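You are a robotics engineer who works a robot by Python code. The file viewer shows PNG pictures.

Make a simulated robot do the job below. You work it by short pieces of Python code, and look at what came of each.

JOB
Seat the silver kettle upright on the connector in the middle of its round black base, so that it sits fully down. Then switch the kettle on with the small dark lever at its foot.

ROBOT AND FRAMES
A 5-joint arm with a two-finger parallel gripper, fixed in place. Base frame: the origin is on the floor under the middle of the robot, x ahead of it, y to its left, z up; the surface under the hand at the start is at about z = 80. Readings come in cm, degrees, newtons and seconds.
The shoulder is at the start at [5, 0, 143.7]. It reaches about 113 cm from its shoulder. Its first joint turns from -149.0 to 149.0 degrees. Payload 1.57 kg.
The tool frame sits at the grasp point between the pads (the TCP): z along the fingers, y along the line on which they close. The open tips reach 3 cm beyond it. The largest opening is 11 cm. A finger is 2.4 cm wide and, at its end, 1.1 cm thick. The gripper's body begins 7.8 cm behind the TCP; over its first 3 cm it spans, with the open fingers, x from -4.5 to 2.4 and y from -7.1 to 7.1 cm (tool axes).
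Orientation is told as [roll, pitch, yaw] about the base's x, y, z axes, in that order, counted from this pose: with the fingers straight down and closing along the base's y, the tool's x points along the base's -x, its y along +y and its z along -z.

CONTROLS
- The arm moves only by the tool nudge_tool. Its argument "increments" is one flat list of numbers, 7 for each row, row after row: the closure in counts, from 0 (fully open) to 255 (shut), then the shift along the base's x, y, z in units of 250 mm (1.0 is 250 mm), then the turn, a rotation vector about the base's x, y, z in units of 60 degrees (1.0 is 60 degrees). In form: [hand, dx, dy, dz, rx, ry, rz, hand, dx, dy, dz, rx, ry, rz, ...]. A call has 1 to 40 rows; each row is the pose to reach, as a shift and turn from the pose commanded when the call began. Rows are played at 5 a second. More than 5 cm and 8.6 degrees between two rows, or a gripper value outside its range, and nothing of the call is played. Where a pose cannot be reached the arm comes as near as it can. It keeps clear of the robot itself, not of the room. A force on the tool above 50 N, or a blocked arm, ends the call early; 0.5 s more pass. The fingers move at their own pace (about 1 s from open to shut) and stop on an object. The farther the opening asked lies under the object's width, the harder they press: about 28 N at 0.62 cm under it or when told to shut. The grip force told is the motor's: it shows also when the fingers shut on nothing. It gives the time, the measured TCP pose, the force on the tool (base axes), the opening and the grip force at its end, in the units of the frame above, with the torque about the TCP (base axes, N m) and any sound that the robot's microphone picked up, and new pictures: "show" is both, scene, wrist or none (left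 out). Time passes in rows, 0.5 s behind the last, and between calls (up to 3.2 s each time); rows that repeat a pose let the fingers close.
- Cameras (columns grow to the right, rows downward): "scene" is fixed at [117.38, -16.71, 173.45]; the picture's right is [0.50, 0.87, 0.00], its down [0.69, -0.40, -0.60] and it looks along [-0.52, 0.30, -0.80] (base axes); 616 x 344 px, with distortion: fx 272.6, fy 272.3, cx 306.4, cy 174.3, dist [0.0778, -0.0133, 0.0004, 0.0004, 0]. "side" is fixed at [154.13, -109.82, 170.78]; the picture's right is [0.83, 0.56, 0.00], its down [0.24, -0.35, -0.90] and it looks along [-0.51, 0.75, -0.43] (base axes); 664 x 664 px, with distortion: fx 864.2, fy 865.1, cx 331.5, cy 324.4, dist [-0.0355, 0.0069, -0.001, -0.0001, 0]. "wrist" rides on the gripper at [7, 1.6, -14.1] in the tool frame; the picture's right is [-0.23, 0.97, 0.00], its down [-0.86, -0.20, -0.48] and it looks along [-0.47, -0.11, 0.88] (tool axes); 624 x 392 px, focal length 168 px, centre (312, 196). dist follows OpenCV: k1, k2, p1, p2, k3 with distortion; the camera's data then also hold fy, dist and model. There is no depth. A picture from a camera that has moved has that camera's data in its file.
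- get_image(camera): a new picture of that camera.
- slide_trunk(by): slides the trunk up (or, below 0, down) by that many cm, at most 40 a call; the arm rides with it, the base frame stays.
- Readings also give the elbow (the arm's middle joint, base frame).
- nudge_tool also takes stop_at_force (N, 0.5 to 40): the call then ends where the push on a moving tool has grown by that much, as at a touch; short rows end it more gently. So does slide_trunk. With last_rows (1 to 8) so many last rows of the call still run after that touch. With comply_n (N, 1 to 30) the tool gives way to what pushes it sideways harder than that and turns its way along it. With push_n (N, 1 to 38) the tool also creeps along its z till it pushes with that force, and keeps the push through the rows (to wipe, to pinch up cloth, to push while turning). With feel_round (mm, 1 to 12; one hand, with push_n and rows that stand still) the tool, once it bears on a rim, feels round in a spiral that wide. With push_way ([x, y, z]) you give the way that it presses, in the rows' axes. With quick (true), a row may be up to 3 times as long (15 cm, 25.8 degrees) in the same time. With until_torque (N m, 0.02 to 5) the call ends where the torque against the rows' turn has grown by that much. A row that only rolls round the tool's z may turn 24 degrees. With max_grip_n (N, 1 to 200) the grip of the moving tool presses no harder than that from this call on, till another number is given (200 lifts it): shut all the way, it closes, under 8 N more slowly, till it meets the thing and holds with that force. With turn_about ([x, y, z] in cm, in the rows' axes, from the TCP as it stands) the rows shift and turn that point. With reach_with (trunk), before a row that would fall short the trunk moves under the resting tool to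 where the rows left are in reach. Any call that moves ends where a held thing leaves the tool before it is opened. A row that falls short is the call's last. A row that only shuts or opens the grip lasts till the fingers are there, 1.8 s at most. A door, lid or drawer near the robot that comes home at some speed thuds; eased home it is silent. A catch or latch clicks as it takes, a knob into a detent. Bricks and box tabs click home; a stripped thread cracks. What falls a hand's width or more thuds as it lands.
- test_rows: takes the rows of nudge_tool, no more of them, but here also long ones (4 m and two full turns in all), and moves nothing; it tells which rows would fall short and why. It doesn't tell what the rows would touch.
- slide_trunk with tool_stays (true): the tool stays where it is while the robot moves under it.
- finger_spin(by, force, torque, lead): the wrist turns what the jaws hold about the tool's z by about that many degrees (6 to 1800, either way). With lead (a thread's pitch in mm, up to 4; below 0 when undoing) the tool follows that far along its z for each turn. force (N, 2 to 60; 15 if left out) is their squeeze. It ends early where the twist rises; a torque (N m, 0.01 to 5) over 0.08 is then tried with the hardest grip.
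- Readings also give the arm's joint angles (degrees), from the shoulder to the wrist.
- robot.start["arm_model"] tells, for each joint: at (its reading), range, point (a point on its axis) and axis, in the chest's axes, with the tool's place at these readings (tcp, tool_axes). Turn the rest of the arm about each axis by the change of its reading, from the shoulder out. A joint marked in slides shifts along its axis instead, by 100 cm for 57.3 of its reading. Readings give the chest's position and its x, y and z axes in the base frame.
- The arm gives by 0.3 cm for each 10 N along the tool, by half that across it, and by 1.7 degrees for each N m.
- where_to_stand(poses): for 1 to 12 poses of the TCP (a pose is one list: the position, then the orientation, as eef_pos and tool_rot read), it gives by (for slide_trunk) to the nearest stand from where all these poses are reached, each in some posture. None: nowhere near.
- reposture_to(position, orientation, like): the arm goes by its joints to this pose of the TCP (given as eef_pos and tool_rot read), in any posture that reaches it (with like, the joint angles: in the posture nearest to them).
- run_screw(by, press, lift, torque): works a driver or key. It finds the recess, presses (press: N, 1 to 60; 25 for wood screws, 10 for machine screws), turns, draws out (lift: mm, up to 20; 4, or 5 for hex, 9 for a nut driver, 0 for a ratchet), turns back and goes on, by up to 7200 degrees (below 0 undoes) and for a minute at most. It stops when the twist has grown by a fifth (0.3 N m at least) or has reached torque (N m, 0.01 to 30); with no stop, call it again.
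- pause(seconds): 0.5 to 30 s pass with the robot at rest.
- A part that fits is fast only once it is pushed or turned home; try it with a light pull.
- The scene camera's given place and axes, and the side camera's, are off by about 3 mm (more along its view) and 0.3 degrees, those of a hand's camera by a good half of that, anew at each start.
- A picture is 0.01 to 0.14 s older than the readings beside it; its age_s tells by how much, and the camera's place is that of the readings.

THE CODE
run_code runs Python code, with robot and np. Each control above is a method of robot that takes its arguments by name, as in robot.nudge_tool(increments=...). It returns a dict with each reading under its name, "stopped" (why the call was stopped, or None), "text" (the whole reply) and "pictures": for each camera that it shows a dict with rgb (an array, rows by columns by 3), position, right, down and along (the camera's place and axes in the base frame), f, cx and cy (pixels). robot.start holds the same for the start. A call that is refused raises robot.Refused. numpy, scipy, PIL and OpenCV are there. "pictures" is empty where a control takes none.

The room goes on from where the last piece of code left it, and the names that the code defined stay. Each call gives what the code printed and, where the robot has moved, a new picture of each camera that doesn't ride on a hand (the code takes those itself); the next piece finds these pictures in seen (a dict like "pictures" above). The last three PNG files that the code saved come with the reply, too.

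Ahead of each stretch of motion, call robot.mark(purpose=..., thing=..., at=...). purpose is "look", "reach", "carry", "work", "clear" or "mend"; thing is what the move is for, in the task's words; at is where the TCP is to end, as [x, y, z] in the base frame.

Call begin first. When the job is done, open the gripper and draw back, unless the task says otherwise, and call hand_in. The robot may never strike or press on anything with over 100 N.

Request:
begin()

```text
The code runs in /workdir/runs/start0.
t: 0.0
eef_pos: [67.3, 9.83, 119.88]
tool_rot: [0.0, 0.0, 0.0]
force: [0.1, -0.2, 0.9]
moment: [0.02, 0.0, -0.01]
opening: 11.0
grip_force: 0.0
joint angles: [-9.0, 0.0, 0.0, 6.4, 0.0, -90.0, 9.0]
elbow: [57.57, 8.38, 143.57]
trunk travel left (down, up): [-93.2, 3.8]
chest position: [0.0, -0.01, 143.67]
chest axes: [[1.0, 0.0, 0.0001], [0.0, 1.0, 0.0], [-0.0001, 0.0, 1.0]]
at 0 s; pictures: scene, side
```

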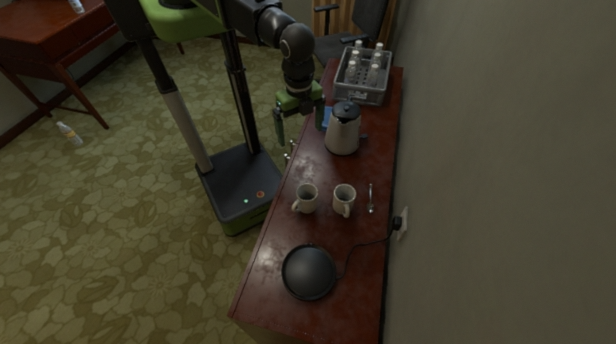

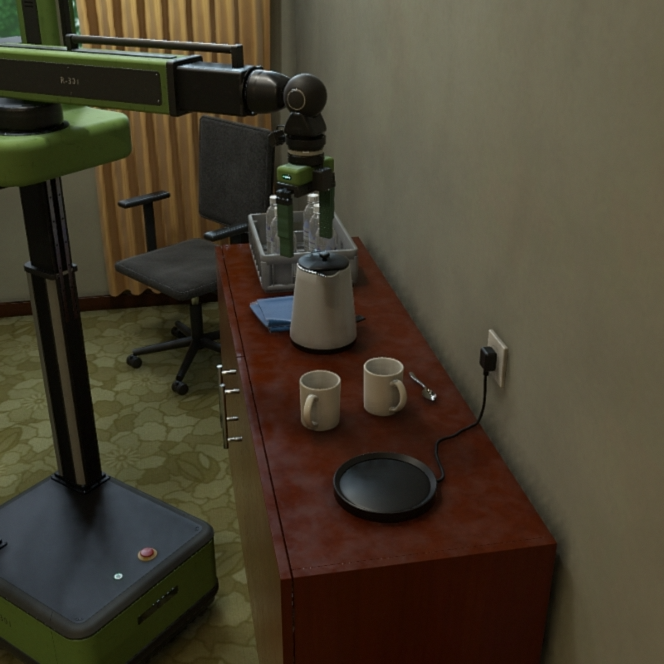

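```python
from PIL import Image
import cv2, json
print({k:v for k,v in robot.start.items() if k not in('pictures',)})
P={}
for c in ['scene','side','wrist']:
    r=robot.get_image(camera=c)
    P[c]=r['pictures'][c]
    print(c,{k:v for k,v in P[c].items() if k!='rgb'})
def crop(p,box,s,name):
    im=Image.fromarray(p['rgb'] if isinstance(p,dict) else p).crop(box)
    im=im.resize((im.width*s,im.height*s),Image.BICUBIC); im.save(name)
crop(P['scene'],(260,70,420,330),4,'a.png')
crop(P['side'],(240,220,520,540),4,'b.png')
crop(P['wrist'],(0,0,624,392),2,'c.png')
```

```text
{'stopped': None, 'text': 't: 0.0\neef_pos: [67.3, 9.83, 119.88]\ntool_rot: [0.0, 0.0, 0.0]\nforce: [0.1, -0.2, 0.9]\nmoment: [0.02, 0.0, -0.01]\nopening: 11.0\ngrip_force: 0.0\njoint angles: [-9.0, 0.0, 0.0, 6.4, 0.0, -90.0, 9.0]\nelbow: [57.57, 8.38, 143.57]\ntrunk travel left (down, up): [-93.2, 3.8]\nchest position: [0.0, -0.01, 143.67]\nchest axes: [[1.0, 0.0, 0.0001], [0.0, 1.0, 0.0], [-0.0001, 0.0, 1.0]]', 't': 0.0, 'eef_pos': [67.3, 9.83, 119.88], 'tool_rot': [0.0, 0.0, 0.0], 'force': [0.1, -0.2, 0.9], 'moment': [0.02, 0.0, -0.01], 'opening': 11.0, 'grip_force': 0.0, 'joint angles': [-9.0, 0.0, 0.0, 6.4, 0.0, -90.0, 9.0], 'elbow': [57.57, 8.38, 143.57], 'trunk travel left (down, up)': [-93.2, 3.8], 'chest position': [0.0, -0.01, 143.67], 'chest axes': [[1.0, 0.0, 0.0001], [0.0, 1.0, 0.0], [-0.0001, 0.0, 1.0]], 'arm_model': {'at': [-8.96, 0.0, 0.0, 6.36, -0.01, -90.0, 8.97], 'range': [[-147.0, 147.0], [0.0, 0.0], [0.0, 0.0], [0.0, 22.0], [-164.0, 164.0], [-115.0, 115.0], [-172.0, 172.0]], 'point': [[5.01, 0.0, -10.99], [5.01, 0.0, 0.01], [44.52, 6.23, 0.01], [57.46, 8.27, 0.01], [57.46, 8.27, 0.01], [67.34, 9.83, 0.01], [67.34, 9.83, -6.49]], 'axis': [[-0.0001, 0.0, -1.0], [0.0, 0.0, 0.0], [0.0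, 0.0, 0.0], [0.9878, 0.1558, -0.0001], [0.9878, 0.1558, -0.0001], [0.1558, -0.9878, 0.0001], [-0.0001, -0.0001, -1.0]], 'slides': [False, False, False, True, False, False, False], 'tcp': [67.34, 9.83, -23.79], 'tool_axes': [[-1.0, 0.0, 0.0001], [0.0, 1.0, -0.0001], [-0.0001, -0.0001, -1.0]]}}
scene {'position': array([117.38, -16.71, 173.45]), 'right': array([0.501 , 0.8655, 0.    ]), 'down': array([ 0.6898, -0.3993, -0.6039]), 'along': array([-0.5227,  0.3026, -0.797 ]), 'f': 272.6, 'cx': 306.4, 'cy': 174.3, 'fy': 272.3, 'dist': array([ 0.0778, -0.0133,  0.0004,  0.0004,  0.    ]), 'model': 'radial', 'age_s': 0.063}
side {'position': array([ 154.13, -109.82,  170.78]), 'right': array([0.8259, 0.5639, 0.    ]), 'down': array([ 0.2401, -0.3517, -0.9048]), 'along': array([-0.5102,  0.7472, -0.4259]), 'f': 864.2, 'cx': 331.5, 'cy': 324.4, 'fy': 865.1, 'dist': array([-0.0355,  0.0069, -0.001 , -0.0001,  0.    ]), 'model': 'radial', 'age_s': 0.086}
wrist {'position': array([ 60.37,  11.39, 134.08]), 'right': array([ 2.287e-01,  9.735e-01, -7.000e-04]), 'down': array([ 0.8544, -0.2003,  0.4795]), 'along': array([ 0.4666, -0.1102, -0.8775]), 'f': 167.7, 'cx': 312.0, 'cy': 196.0, 'age_s': 0.032}
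at 0 s; pictures: a.png, b.png, c.png
```

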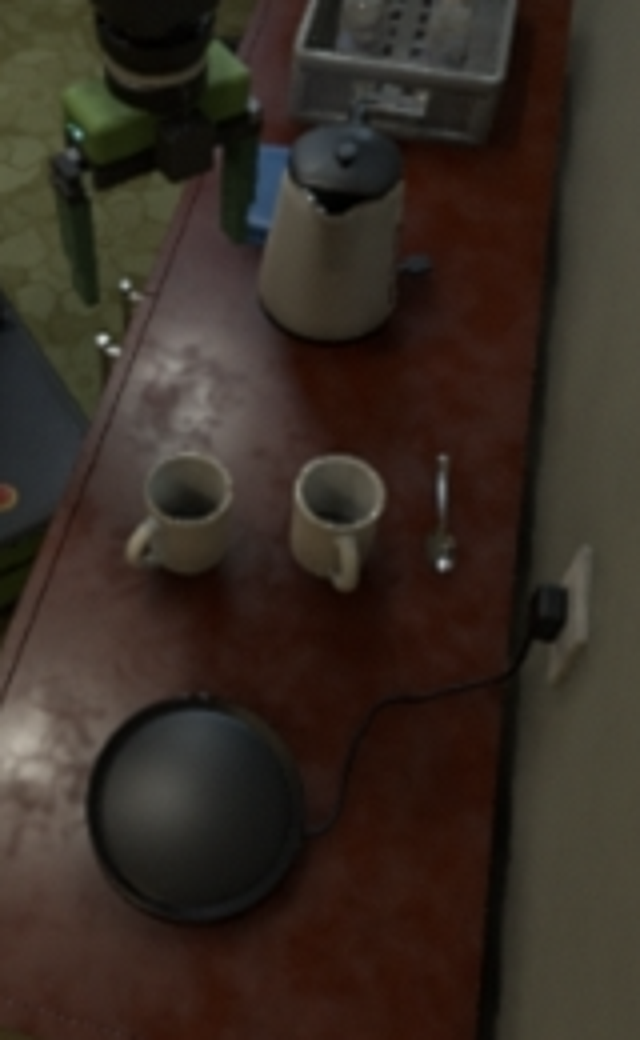

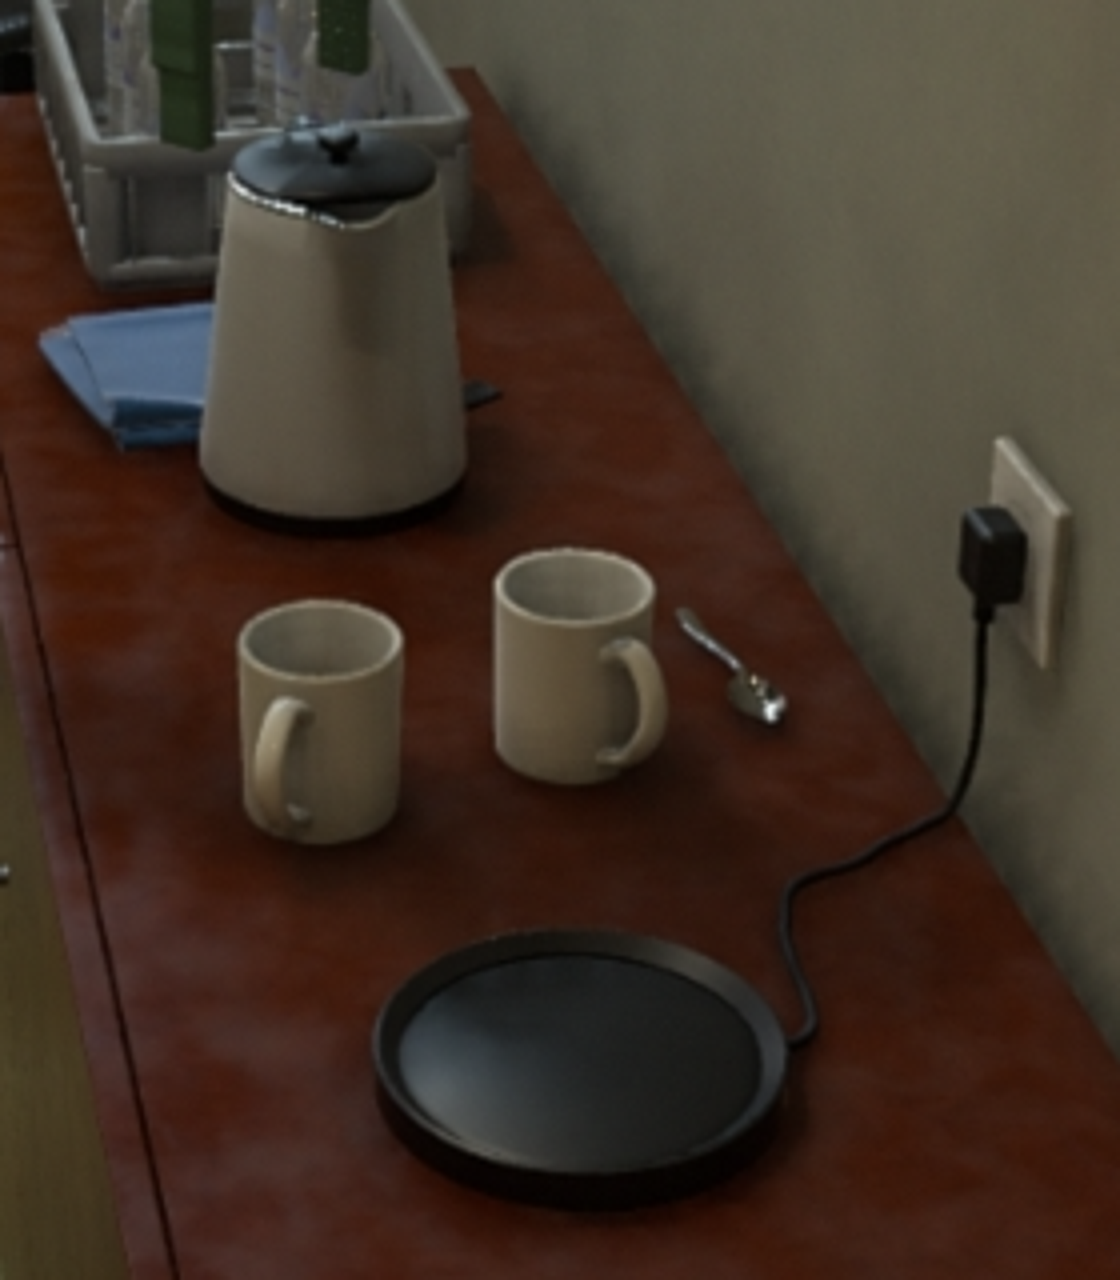

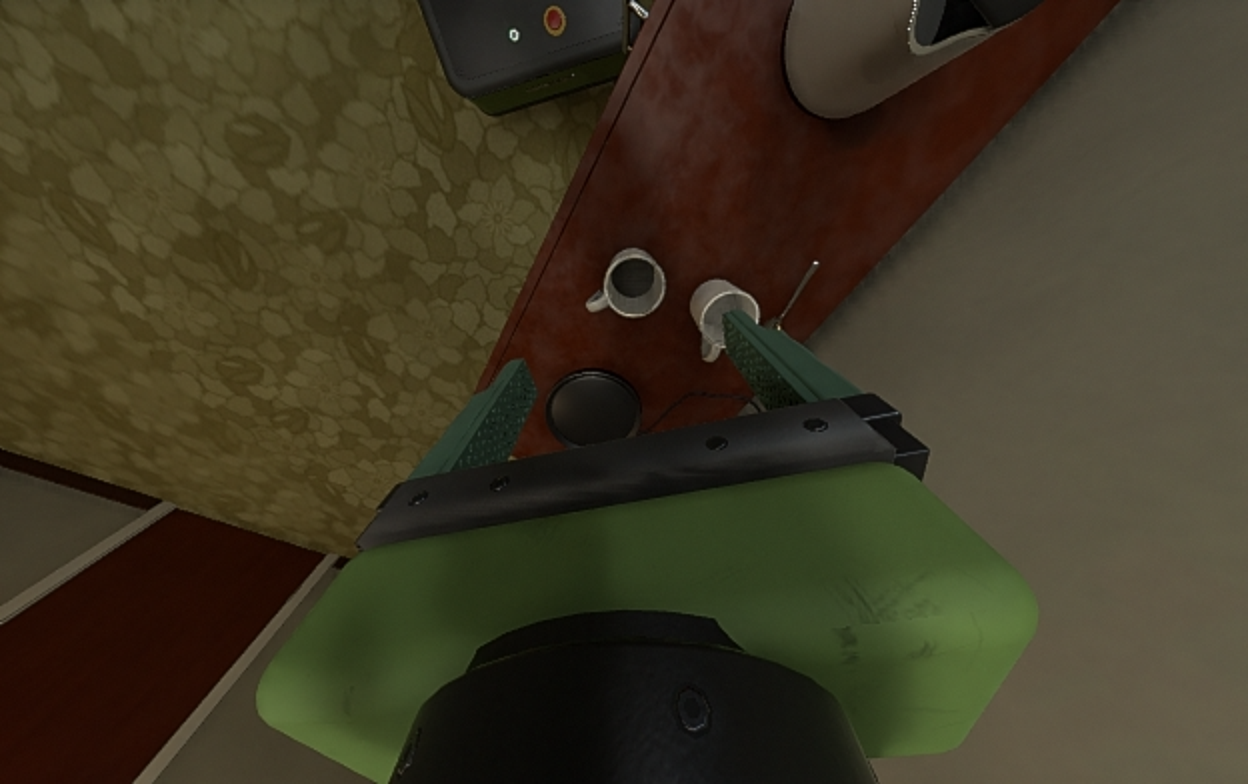

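```python
def K(p): return np.array([[p['f'],0,p['cx']],[0,p.get('fy',p['f']),p['cy']],[0,0,1.]])
def Rm(p): return np.array([p['right'],p['down'],p['along']],float)
def ray(p,uv):
    d=np.array(p.get('dist',np.zeros(5)),float)
    n=cv2.undistortPoints(np.array([[uv]],float),K(p),d)[0,0]
    v=Rm(p).T@np.array([n[0],n[1],1.]); return np.array(p['position'],float),v/np.linalg.norm(v)
def onz(p,uv,z):
    o,v=ray(p,uv); return o+v*(z-o[2])/v[2]
def proj(p,X):
    X=np.atleast_2d(np.array(X,float)); c=(X-np.array(p['position']))@Rm(p).T
    d=np.array(p.get('dist',np.zeros(5)),float)
    return cv2.projectPoints(c,np.zeros(3),np.zeros(3),K(p),d)[0][:,0]
def tri(*obs):
    A=np.zeros((3,3));b=np.zeros(3);rs=[]
    for p,uv in obs:
        o,v=ray(p,uv);M=np.eye(3)-np.outer(v,v);A+=M;b+=M@o;rs.append((o,M))
    X=np.linalg.solve(A,b); return X.round(2),[round(float(np.linalg.norm(M@(X-o))),2) for o,M in rs]
def A(x,y): return (260+(x+.5)/4-.5,70+(y+.5)/4-.5)
def B(x,y): return (240+(x+.5)/4-.5,220+(y+.5)/4-.5)
def C(x,y): return ((x+.5)/2-.5,(y+.5)/2-.5)
sc,sd,wr=P['scene'],P['side'],P['wrist']
print('knob',tri((sc,A(347,152)),(sd,B(340,136))))
print('lever',tri((sc,A(418,264)),(sd,B(483,392))))
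print('spout',tri((sc,A(333,214)),(sd,B(358,226)),(wr,C(917,50))))
print('base',tri((sc,A(197,806)),(sd,B(582,1052)),(wr,C(594,411))))
print('mug1',tri((sc,A(189,487)),(sd,B(321,638)),(wr,C(635,286))))
print('mug2',tri((sc,A(340,491)),(sd,B(574,586))))
print('spoon',tri((sc,A(443,457)),(sd,B(682,610)),(wr,C(816,263))))
print('handle top',tri((sc,A(358,108)),(sd,B(303,122))))
# average several frames for lower noise
def avg(c,n=8):
    ims=[robot.get_image(camera=c)['pictures'][c] for i in range(n)]
    p=dict(ims[-1]); p['rgb']=np.mean([i['rgb'].astype(float) for i in ims],0).astype(np.uint8); return p
def gam(p,g=0.6):
    return (255*(p['rgb']/255.)**g).astype(np.uint8)
sc=avg('scene');sd=avg('side')
crop(gam(sc),(310,85,380,165),12,'a.png')
crop(gam(sd),(280,240,380,360),9,'b.png')
crop(gam(sd),(325,440,450,530),9,'c.png')
```

```text
knob (array([ 49.22,  41.23, 101.85]), [0.11, 0.11])
lever (array([51.61, 52.64, 82.3 ]), [0.13, 0.13])
spout (array([54.85, 35.4 , 99.89]), [0.72, 0.47, 0.48])
base (array([91.57, -1.38, 81.04]), [0.63, 0.34, 0.54])
mug1 (array([69.15, 10.95, 89.55]), [0.41, 0.19, 0.26])
mug2 (array([76.05, 23.36, 88.91]), [0.22, 0.22])
spoon (array([73.98, 38.45, 80.3 ]), [0.63, 0.11, 0.54])
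handle top (array([40.98, 49.  , 98.68]), [0.03, 0.03])
at 0 s; pictures: a.png, b.png, c.png
```

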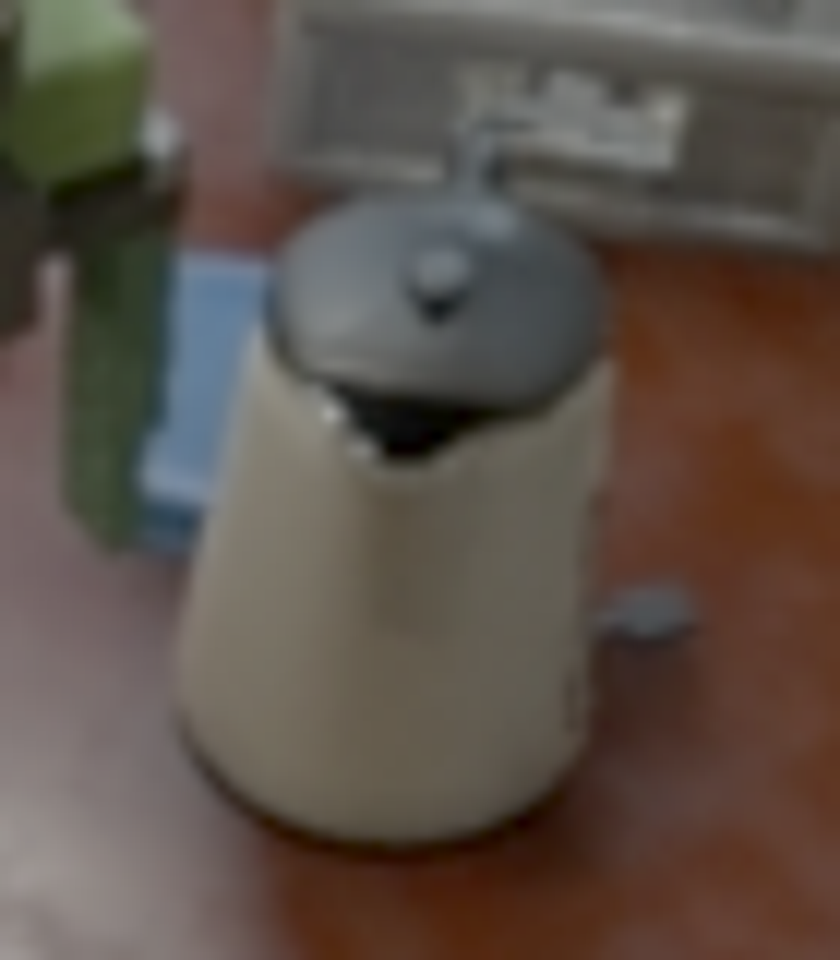

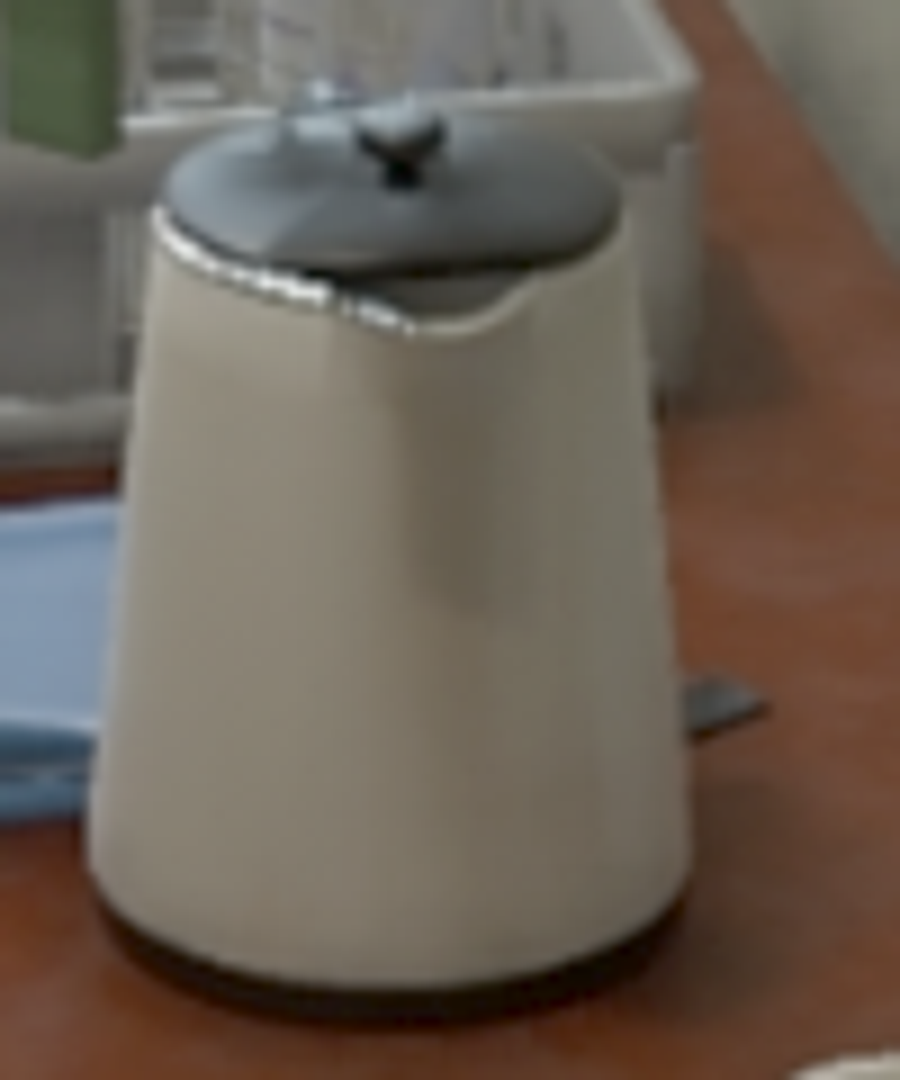

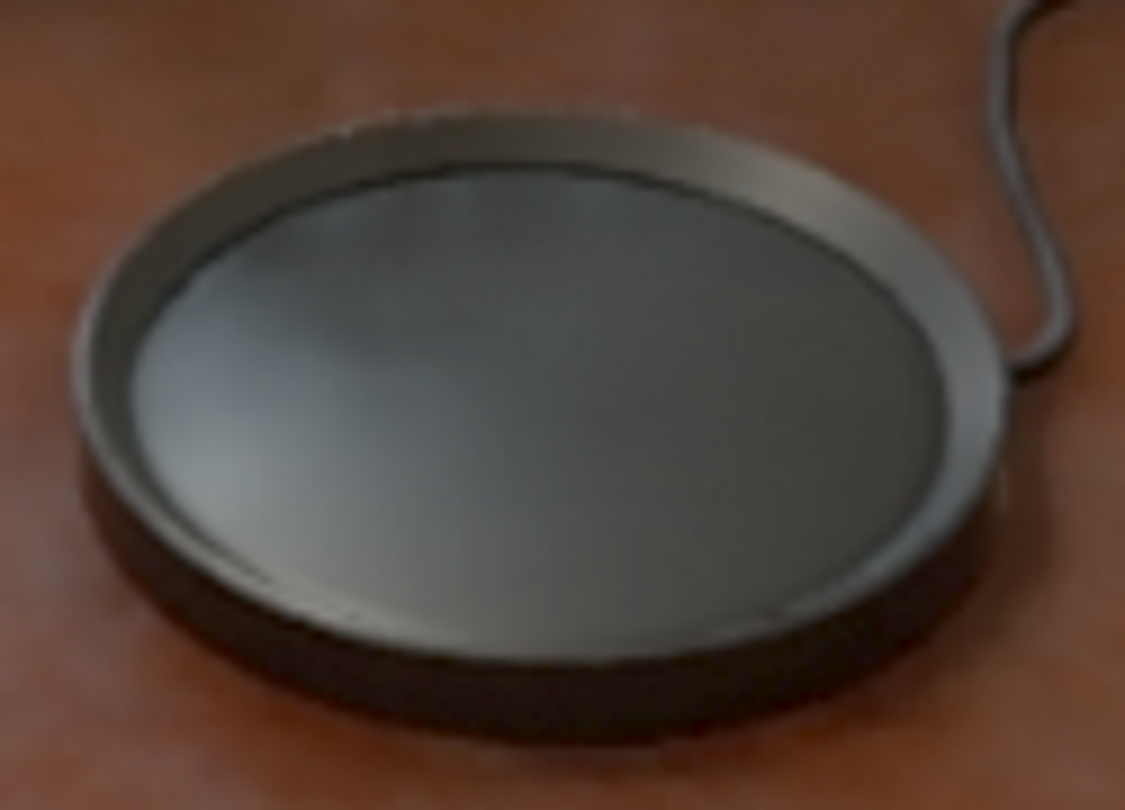

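```python
from scipy.optimize import least_squares
from scipy.spatial.transform import Rotation as Rot
def U(box,s): return lambda x,y:(box[0]+(x+.5)/s-.5,box[1]+(y+.5)/s-.5)
def fitcirc(p,pts,z):
    X=np.array([onz(p,q,z)[:2] for q in pts])
    r=least_squares(lambda a:np.linalg.norm(X-a[:2],axis=1)-a[2],[*X.mean(0),8]); return r.x.round(2),np.abs(r.fun).max().round(2)
u=U((325,440),9)
rim_sd=[u(*q) for q in [(72,370),(130,250),(230,172),(345,125),(520,104),(700,125),(850,190),(960,285),(1008,400),(960,520),(850,605),(700,655),(560,665),(400,645),(250,590),(130,495)]]
flo_sd=[u(*q) for q in [(132,390),(170,300),(260,228),(400,180),(530,168),(700,192),(830,255),(915,335),(945,420),(915,510),(850,572),(180,510),(270,580)]]
for z in (81,82,82.5,83): print(z,'rim',fitcirc(sd,rim_sd,z),'floor',fitcirc(sd,flo_sd,z))
print('table corners',onz(sd,(291,579),80),onz(sd,(556,544),80),onz(sd,(358,237),80),onz(sd,(218,245),80))
print('cloth',[onz(sd,B(*q),80.5).round(1) for q in [(40,340),(120,445),(210,305),(200,440)]])
print('crate',tri((sc,A(300,55)),(sd,B(88,148))),tri((sc,A(500,80)),(sd,B(466,118))))
print(tri((sc,(352,63)),(sd,(273,197))))
def rows_to(dp,rv,n,h=0):
    out=[]
    for i in range(1,n+1):
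        s=i/n; out+=[h,*(np.array(dp)*s/25),*(np.array(rv)*s/60)]
    return [float(x) for x in out]
print(robot.test_rows(increments=rows_to([-26,39,0],[0,0,-44],12))['text'])
print(robot.test_rows(increments=rows_to([-26,39,-12],[0,0,-44],12))['text'])
print(robot.test_rows(increments=rows_to([0,0,-24],[0,0,0],24))['text'])
crop(gam(sc),(270,232,350,312),10,'a.png')
wr=avg('wrist')
crop(gam(wr),(262,175,332,235),12,'b.png')
crop(gam(sc),(310,30,410,130),9,'c.png')
```

```text
81 rim (array([90.82, -0.45,  9.18]), np.float64(0.2)) floor (array([91.24, -1.28,  7.89]), np.float64(0.08))
82 rim (array([91.53, -1.67,  9.08]), np.float64(0.19)) floor (array([91.94, -2.49,  7.8 ]), np.float64(0.08))
82.5 rim (array([91.88, -2.28,  9.03]), np.float64(0.19)) floor (array([92.29, -3.09,  7.76]), np.float64(0.08))
83 rim (array([92.23, -2.89,  8.98]), np.float64(0.19)) floor (array([92.64, -3.7 ,  7.71]), np.float64(0.08))
table corners [ 91.52459992 -29.0571161   80.        ] [121.89921537   1.38208683  80.        ] [ 15.94995467 107.3127074   80.        ] [-15.55262805  76.96709608  80.        ]
cloth [array([21.8, 46.5, 80.5]), array([35.7, 37.1, 80.5]), array([27.5, 57.3, 80.5]), array([39.3, 40.4, 80.5])]
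crate (array([18.12, 57.18, 89.28]), [0.45, 0.45]) (array([36.32, 74.75, 90.02]), [0.18, 0.18])
(array([ 23.28,  59.68, 104.35]), [3.04, 3.04])
every row is in reach
would fall short: row 1, 2, 3, 4, 5, 6, 7, 8, 9, 10, 11, 12 (row 1: the arm can't take that pose from this posture; short by 3.1 cm and 3.0 degrees; no clear posture reaches the last pose from here; with reach_with the robot looks for a place from which the rows are in reach)
would fall short: row 1, 2, 3, 4, 5, 6, 7, 8, 9, 10, 11, 12, 13, 14, 15, 16, 17, 18, 19, 20, 21, 22, 23, 24 (row 1: the arm can't take that pose from this posture; short by 1.0 cm and 0.0 degrees; no clear posture reaches the last pose from here; with reach_with the robot looks for a place from which the rows are in reach)
at 0 s; pictures: scene, side, a.png, b.png, c.png
```

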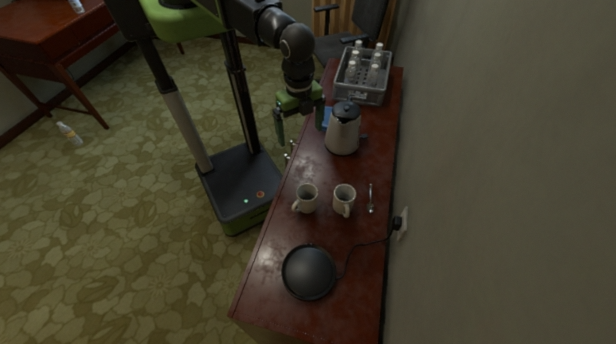

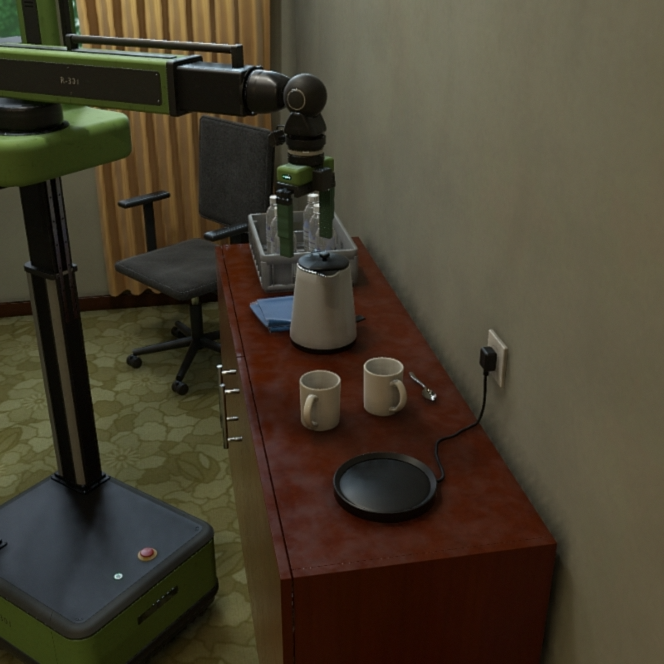

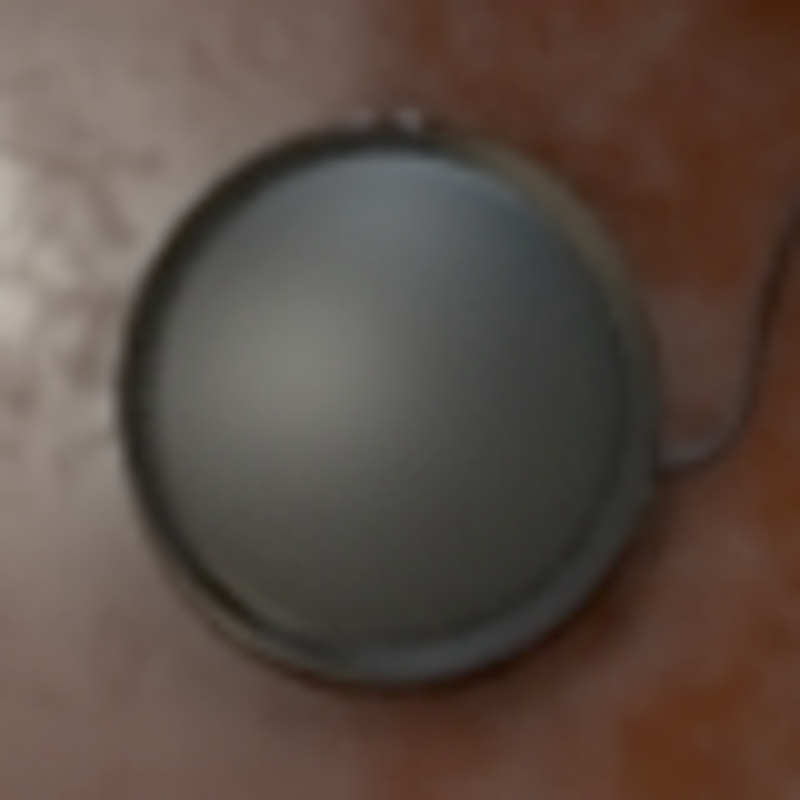

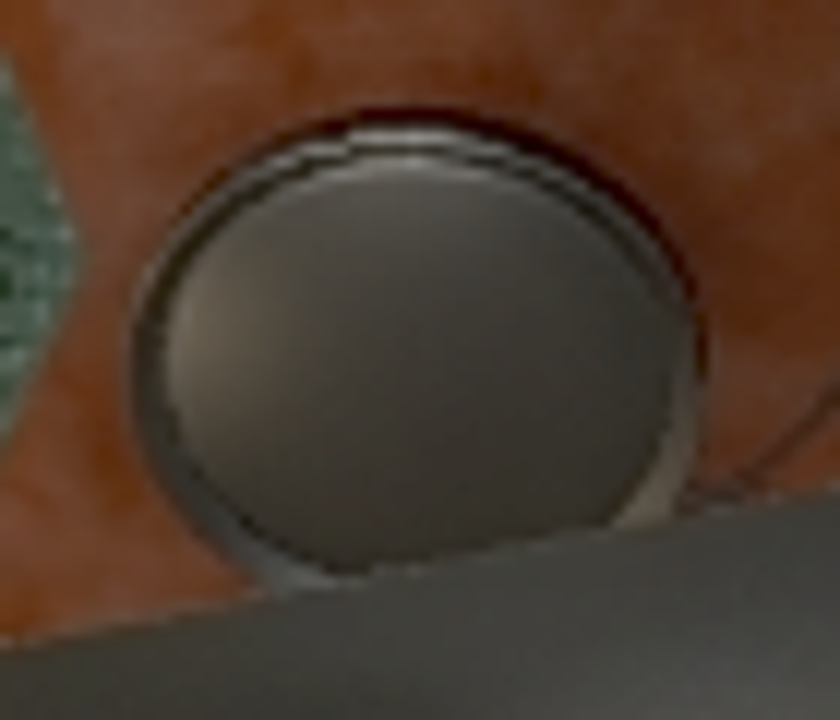

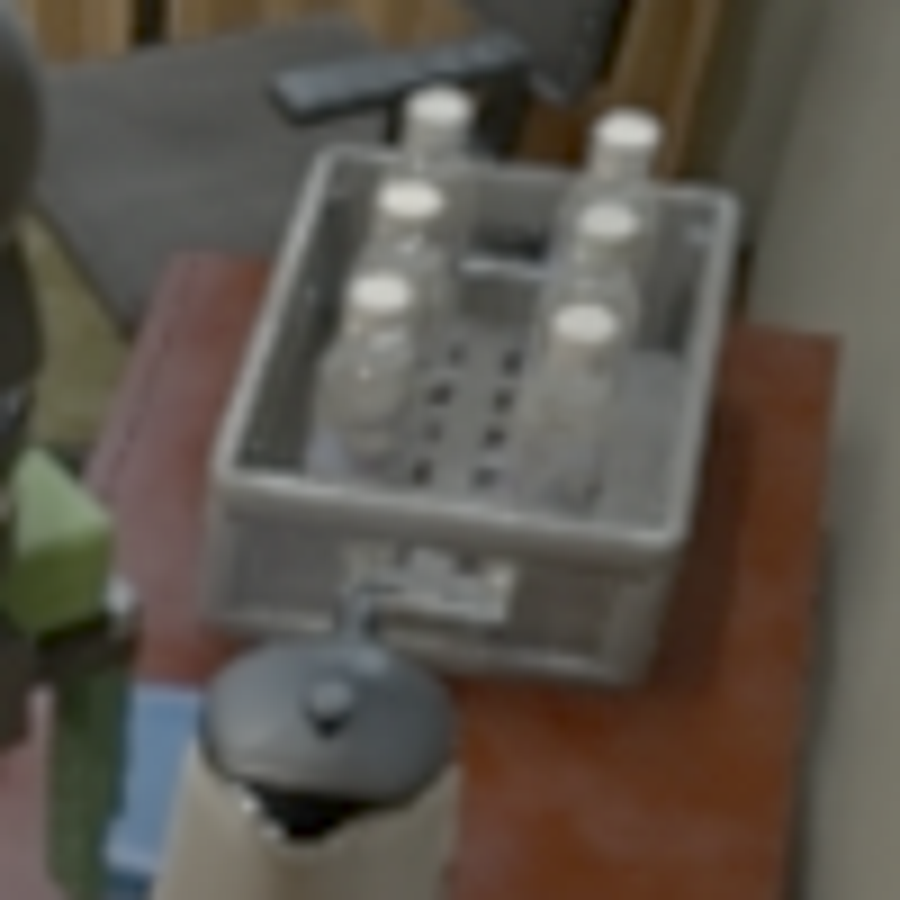

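```python
R0=np.array([[-1,0,0],[0,1,0],[0,0,-1.]])
def show(r):
    print({k:r[k] for k in r if k not in('pictures','text','chest axes','elbow')})
def ease(n):
    t=np.arange(1,n+1)/n; return t*t*(3-2*t)
def move(dp,rv,n,h0,h1=None,**kw):
    h1=h0 if h1 is None else h1
    out=[]
    for s in ease(n): out+=[round(h0+(h1-h0)*s),*(np.array(dp)*s/25),*(np.array(rv)*s/60)]
    r=robot.nudge_tool(increments=[float(x) for x in out],**kw); show(r); return r
sc0,sd0,wr0=sc,sd,wr
robot.mark(purpose="reach",thing="silver kettle's handle",at=[41.5,48.5,96])
r=move([38.5-67.3,41.5-9.83,0],[0,0,-44],15,0)
w1=avg('wrist',6)
crop(gam(w1),(0,0,624,392),2,'a.png')
```

```text
{'stopped': None, 't': 3.5, 'eef_pos': [38.31, 41.58, 119.95], 'tool_rot': [-0.3, -0.1, -43.9], 'force': [-0.1, 0.3, 0.2], 'moment': [0.0, -0.03, -0.05], 'opening': 11.0, 'grip_force': 0.0, 'joint angles': [-51.1, 0.0, 0.0, 0.8, -0.1, -90.3, 94.9], "joints allow a turn about the tool's z of": [70.0, -260.0], 'trunk travel left (down, up)': [-93.2, 3.8], 'chest position': [-0.01, -0.01, 143.67]}
at 3 s; pictures: scene, side, a.png
```

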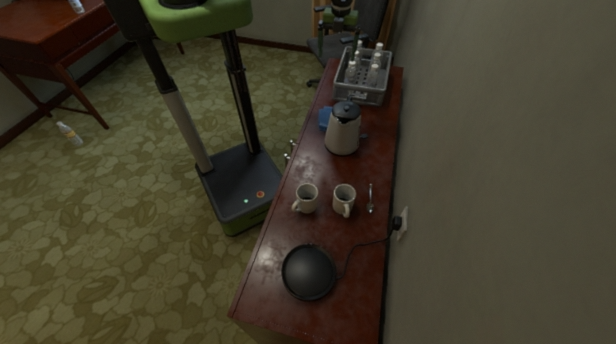

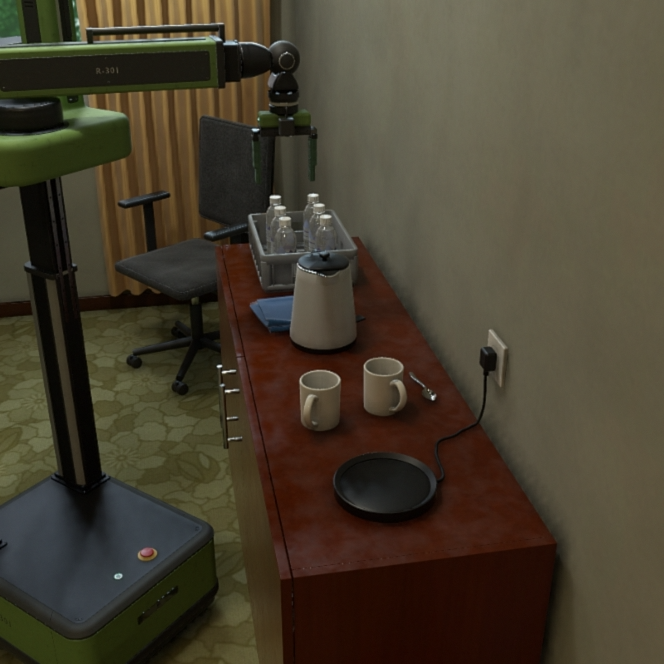

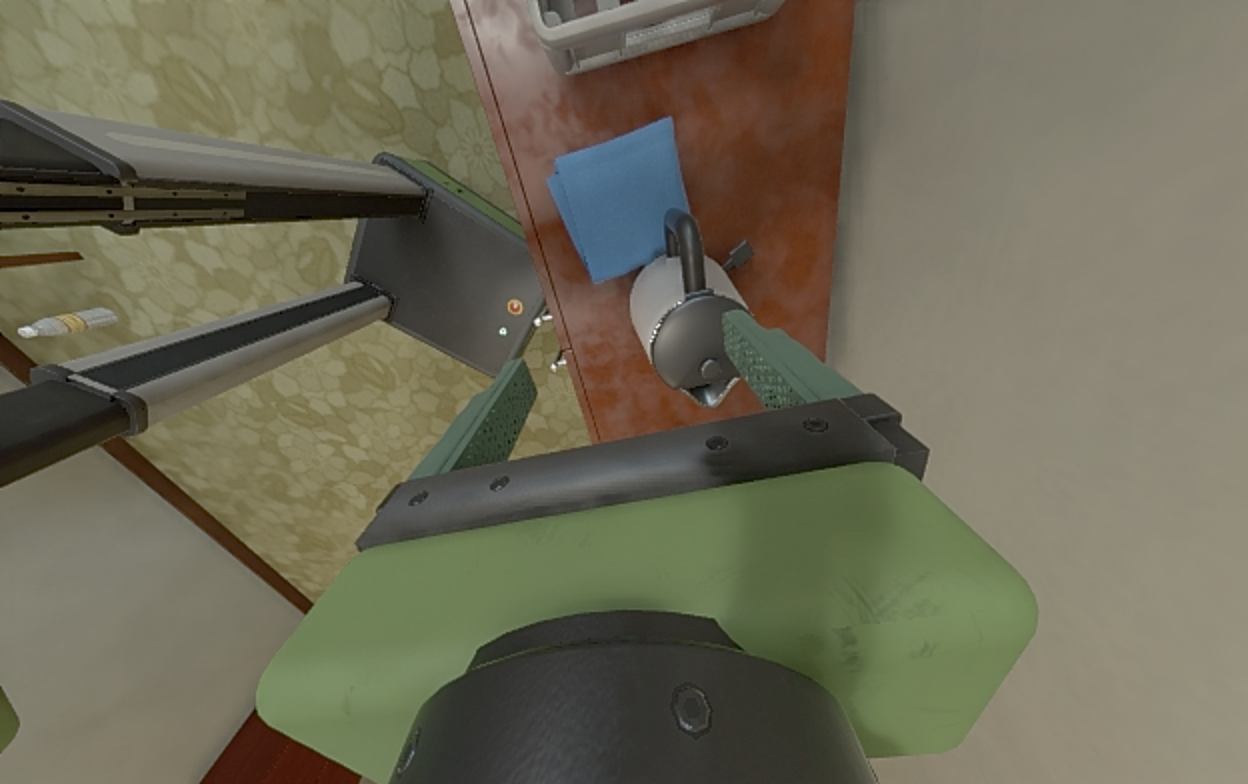

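```python
crop(gam(w1),(305,95,390,210),10,'a.png')
print({k:v for k,v in w1.items() if k!='rgb'})
print('knob',tri((sc,A(347,152)),(sd,B(340,136)),(w1,C(710,368))))
print('lever',tri((sc,A(418,264)),(sd,B(483,392)),(w1,C(741,252))))
print('spout',tri((sc,A(333,214)),(sd,B(358,226)),(wr,C(917,50)),(w1,C(711,405))), tri((wr,C(917,50)),(w1,C(711,405))))
```

```text
{'position': array([ 34.65,  47.66, 134.13]), 'right': array([ 0.8386,  0.5448, -0.0056]), 'down': array([ 0.4803, -0.7343,  0.4796]), 'along': array([ 0.2572, -0.4048, -0.8774]), 'f': 167.7, 'cx': 312.0, 'cy': 196.0, 'age_s': 0.023}
knob (array([ 49.82,  40.45, 102.4 ]), [0.31, 0.18, 0.16])
lever (array([51.58, 52.37, 82.35]), [0.18, 0.29, 0.4])
spout (array([54.57, 35.79, 99.49]), [0.64, 0.41, 0.7, 0.17]) (array([54.96, 35.71, 98.71]), [0.1, 0.1])
at 3 s; pictures: a.png
```

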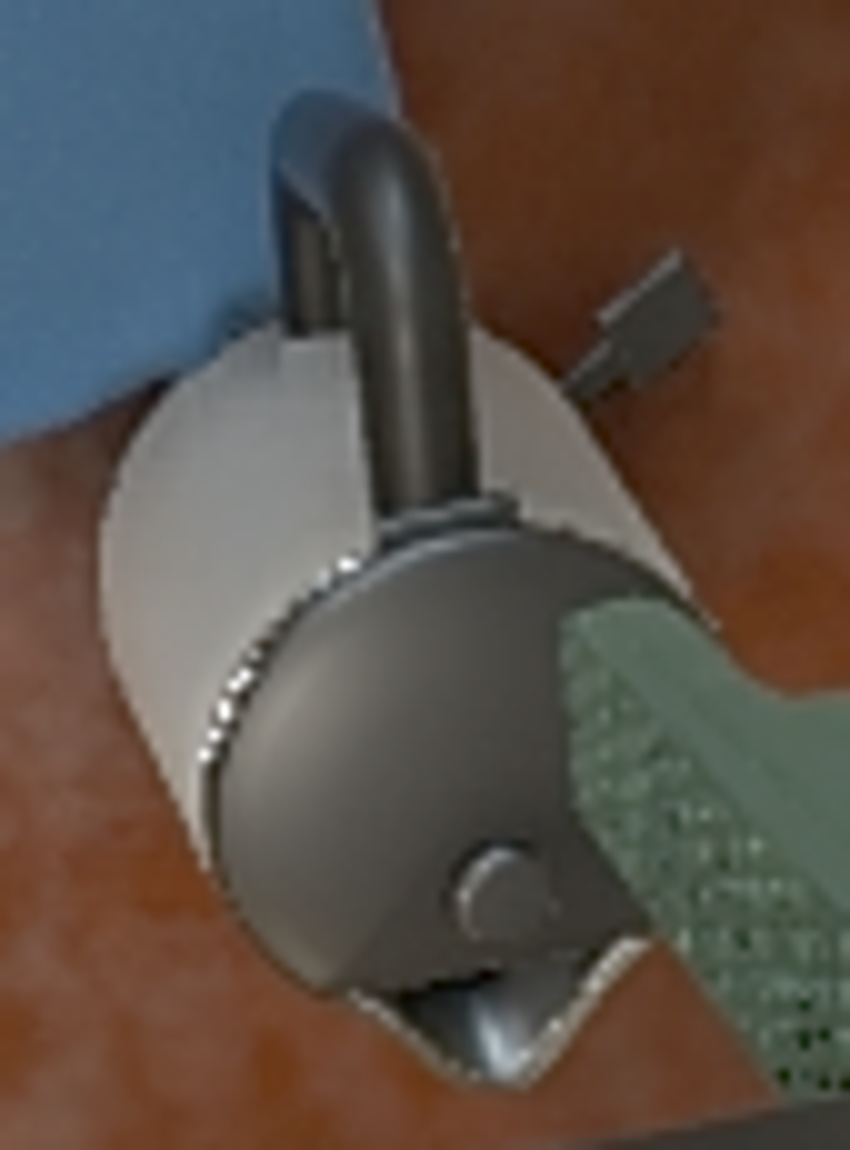

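```python
uw=U((305,95),10); us=U((280,240),9); uc=U((310,85),12)
# silhouette points on the cone
sil=[(sd,us(*q)) for q in [(150,250),(135,420),(112,640),(90,830),(636,250),(655,420),(677,640),(692,820)]]
sil+=[(sc,uc(*q)) for q in [(245,385),(205,560),(182,670),(612,400),(600,540),(590,700)]]
sil+=[(w1,uw(*q)) for q in [(125,690),(160,770),(195,840),(590,430),(640,515),(690,595)]]
sil+=[(wr,C(*q)) for q in [(880,103),(920,77),(960,52)]]
def conedist(p,uv,a):
    o,v=ray(p,uv); zs=np.linspace(78,104,2000); X=o+np.outer((zs-o[2])/v[2],v)
    return np.min(np.linalg.norm(X[:,:2]-a[:2],axis=1)-(a[2]+a[3]*(zs-81)))
r=least_squares(lambda a:[conedist(p,q,a) for p,q in sil],[49,41,7.7,-0.1]); print(r.x,r.fun.round(2))
kc=r.x
bot_w=[uw(*q) for q in [(105,600),(100,540),(125,460),(180,385),(240,340),(480,325),(530,358)]]
bot_s=[us(*q) for q in [(92,880),(150,935),(250,973),(390,990),(520,972),(620,935),(685,880)]]
foot_s=[us(*q) for q in [(100,920),(160,975),(260,1012),(390,1027),(520,1010),(620,972),(680,915)]]
top_w=[uw(*q) for q in [(210,870),(203,780),(235,690),(290,610),(350,565),(570,528),(650,565),(260,960)]]
for z in (80,81,81.5,82): print(z,'w',fitcirc(w1,bot_w,z),'s',fitcirc(sd,bot_s,z),'foot',fitcirc(sd,foot_s,z))
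for z in (98,99,99.5,100): print(z,fitcirc(w1,top_w,z))
for nm,q,zs in [('top arm root L',(372,515),(96,97,98)),('top arm root R',(478,495),(96,97,98)),('mid L',(352,320),(96,97,98)),('mid R',(468,310),(96,97,98)),('low root L',(283,333),(83,84,85,86)),('hinge L',(380,528),(99,100)),('hinge R',(517,500),(99,100)),('outer low',(315,90),(85,87,89)),('outer up',(375,110),(93,95,97))]:
    print(nm,[onz(w1,uw(*q),z).round(2) for z in zs])
```

```text
[48.82628321 41.35488896  7.99346577 -0.10811765] [ 0.24  0.2   0.24  0.34 -0.11 -0.09 -0.12 -0.23 -0.36 -0.39 -0.5   0.36
  0.27  0.29  0.1   0.13  0.05 -0.07 -0.23 -0.3   0.15  0.03  0.02]
80 w (array([49.18, 41.13,  8.09]), np.float64(0.1)) s (array([46.74, 43.67,  8.01]), np.float64(0.16)) foot (array([48.14, 41.73,  7.75]), np.float64(0.12))
81 w (array([48.92, 41.25,  7.94]), np.float64(0.1)) s (array([47.93, 41.98,  7.93]), np.float64(0.16)) foot (array([49.31, 40.06,  7.67]), np.float64(0.12))
81.5 w (array([48.78, 41.31,  7.86]), np.float64(0.09)) s (array([48.52, 41.14,  7.88]), np.float64(0.16)) foot (array([49.89, 39.22,  7.62]), np.float64(0.12))
82 w (array([48.65, 41.37,  7.79]), np.float64(0.09)) s (array([49.11, 40.29,  7.84]), np.float64(0.16)) foot (array([50.48, 38.39,  7.58]), np.float64(0.12))
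98 (array([49.85, 40.71,  6.24]), np.float64(0.07))
99 (array([49.43, 40.9 ,  6.06]), np.float64(0.07))
99.5 (array([49.22, 41.  ,  5.98]), np.float64(0.07))
100 (array([49.01, 41.1 ,  5.89]), np.float64(0.07))
top arm root L [array([44.47, 44.32, 96.  ]), array([44.21, 44.41, 97.  ]), array([43.95, 44.5 , 98.  ])]
top arm root R [array([46.16, 45.94, 96.  ]), array([45.86, 45.99, 97.  ]), array([45.56, 46.03, 98.  ])]
mid L [array([41.63, 47.29, 96.  ]), array([41.44, 47.3 , 97.  ]), array([41.26, 47.31, 98.  ])]
mid R [array([43.55, 48.77, 96.  ]), array([43.32, 48.74, 97.  ]), array([43.09, 48.71, 98.  ])]
low root L [array([42.57, 45.82, 83.  ]), array([42.42, 45.85, 84.  ]), array([42.26, 45.89, 85.  ]), array([42.11, 45.93, 86.  ])]
hinge L [array([43.99, 44.47, 99.  ]), array([ 43.73,  44.56, 100.  ])]
hinge R [array([45.99, 46.44, 99.  ]), array([ 45.66,  46.47, 100.  ])]
outer low [array([39.5 , 51.02, 85.  ]), array([39.3 , 50.88, 87.  ]), array([39.1 , 50.75, 89.  ])]
outer up [array([40.02, 50.87, 93.  ]), array([39.76, 50.72, 95.  ]), array([39.5 , 50.56, 97.  ])]
at 3 s; pictures: none, as the robot has not moved
```

```python
robot.mark(purpose="reach",thing="silver kettle's handle",at=[40.3,50.05,92.0])
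r=move([40.3-38.5,50.05-41.5,0],[0,0,-1.7],6,0,95)
w2=avg('wrist',6)
r=robot.slide_trunk(by=-16); show(r)
w3=avg('wrist',6)
crop(gam(w2),(270,100,380,220),8,'a.png')
crop(gam(w3),(240,100,400,250),7,'b.png')
```

```text
{'stopped': None, 't': 5.1, 'eef_pos': [40.33, 50.01, 119.83], 'tool_rot': [-0.2, -0.2, -45.5], 'force': [0.3, -0.2, -0.1], 'moment': [-0.02, 0.04, 0.01], 'opening': 6.89, 'grip_force': 0.1, 'joint angles': [-54.9, 0.0, 0.0, 5.4, -0.2, -90.2, 100.4], "joints allow a turn about the tool's z of": [70.0, -270.0], 'trunk travel left (down, up)': [-93.2, 3.8], 'chest position': [-0.01, 0.0, 143.67]}
{'stopped': None, 't': 7.2, 'eef_pos': [40.27, 50.12, 103.96], 'tool_rot': [-0.1, -0.1, -45.5], 'force': [0.4, -0.2, 0.4], 'moment': [0.01, -0.01, 0.03], 'opening': 6.89, 'grip_force': 0.0, 'joint angles': [-54.9, 0.0, 0.0, 5.3, -0.1, -90.1, 100.4], 'trunk travel left (down, up)': [-77.2, 19.8], 'chest position': [-0.06, -0.04, 127.73]}
at 7 s; pictures: scene, side, a.png, b.png
```

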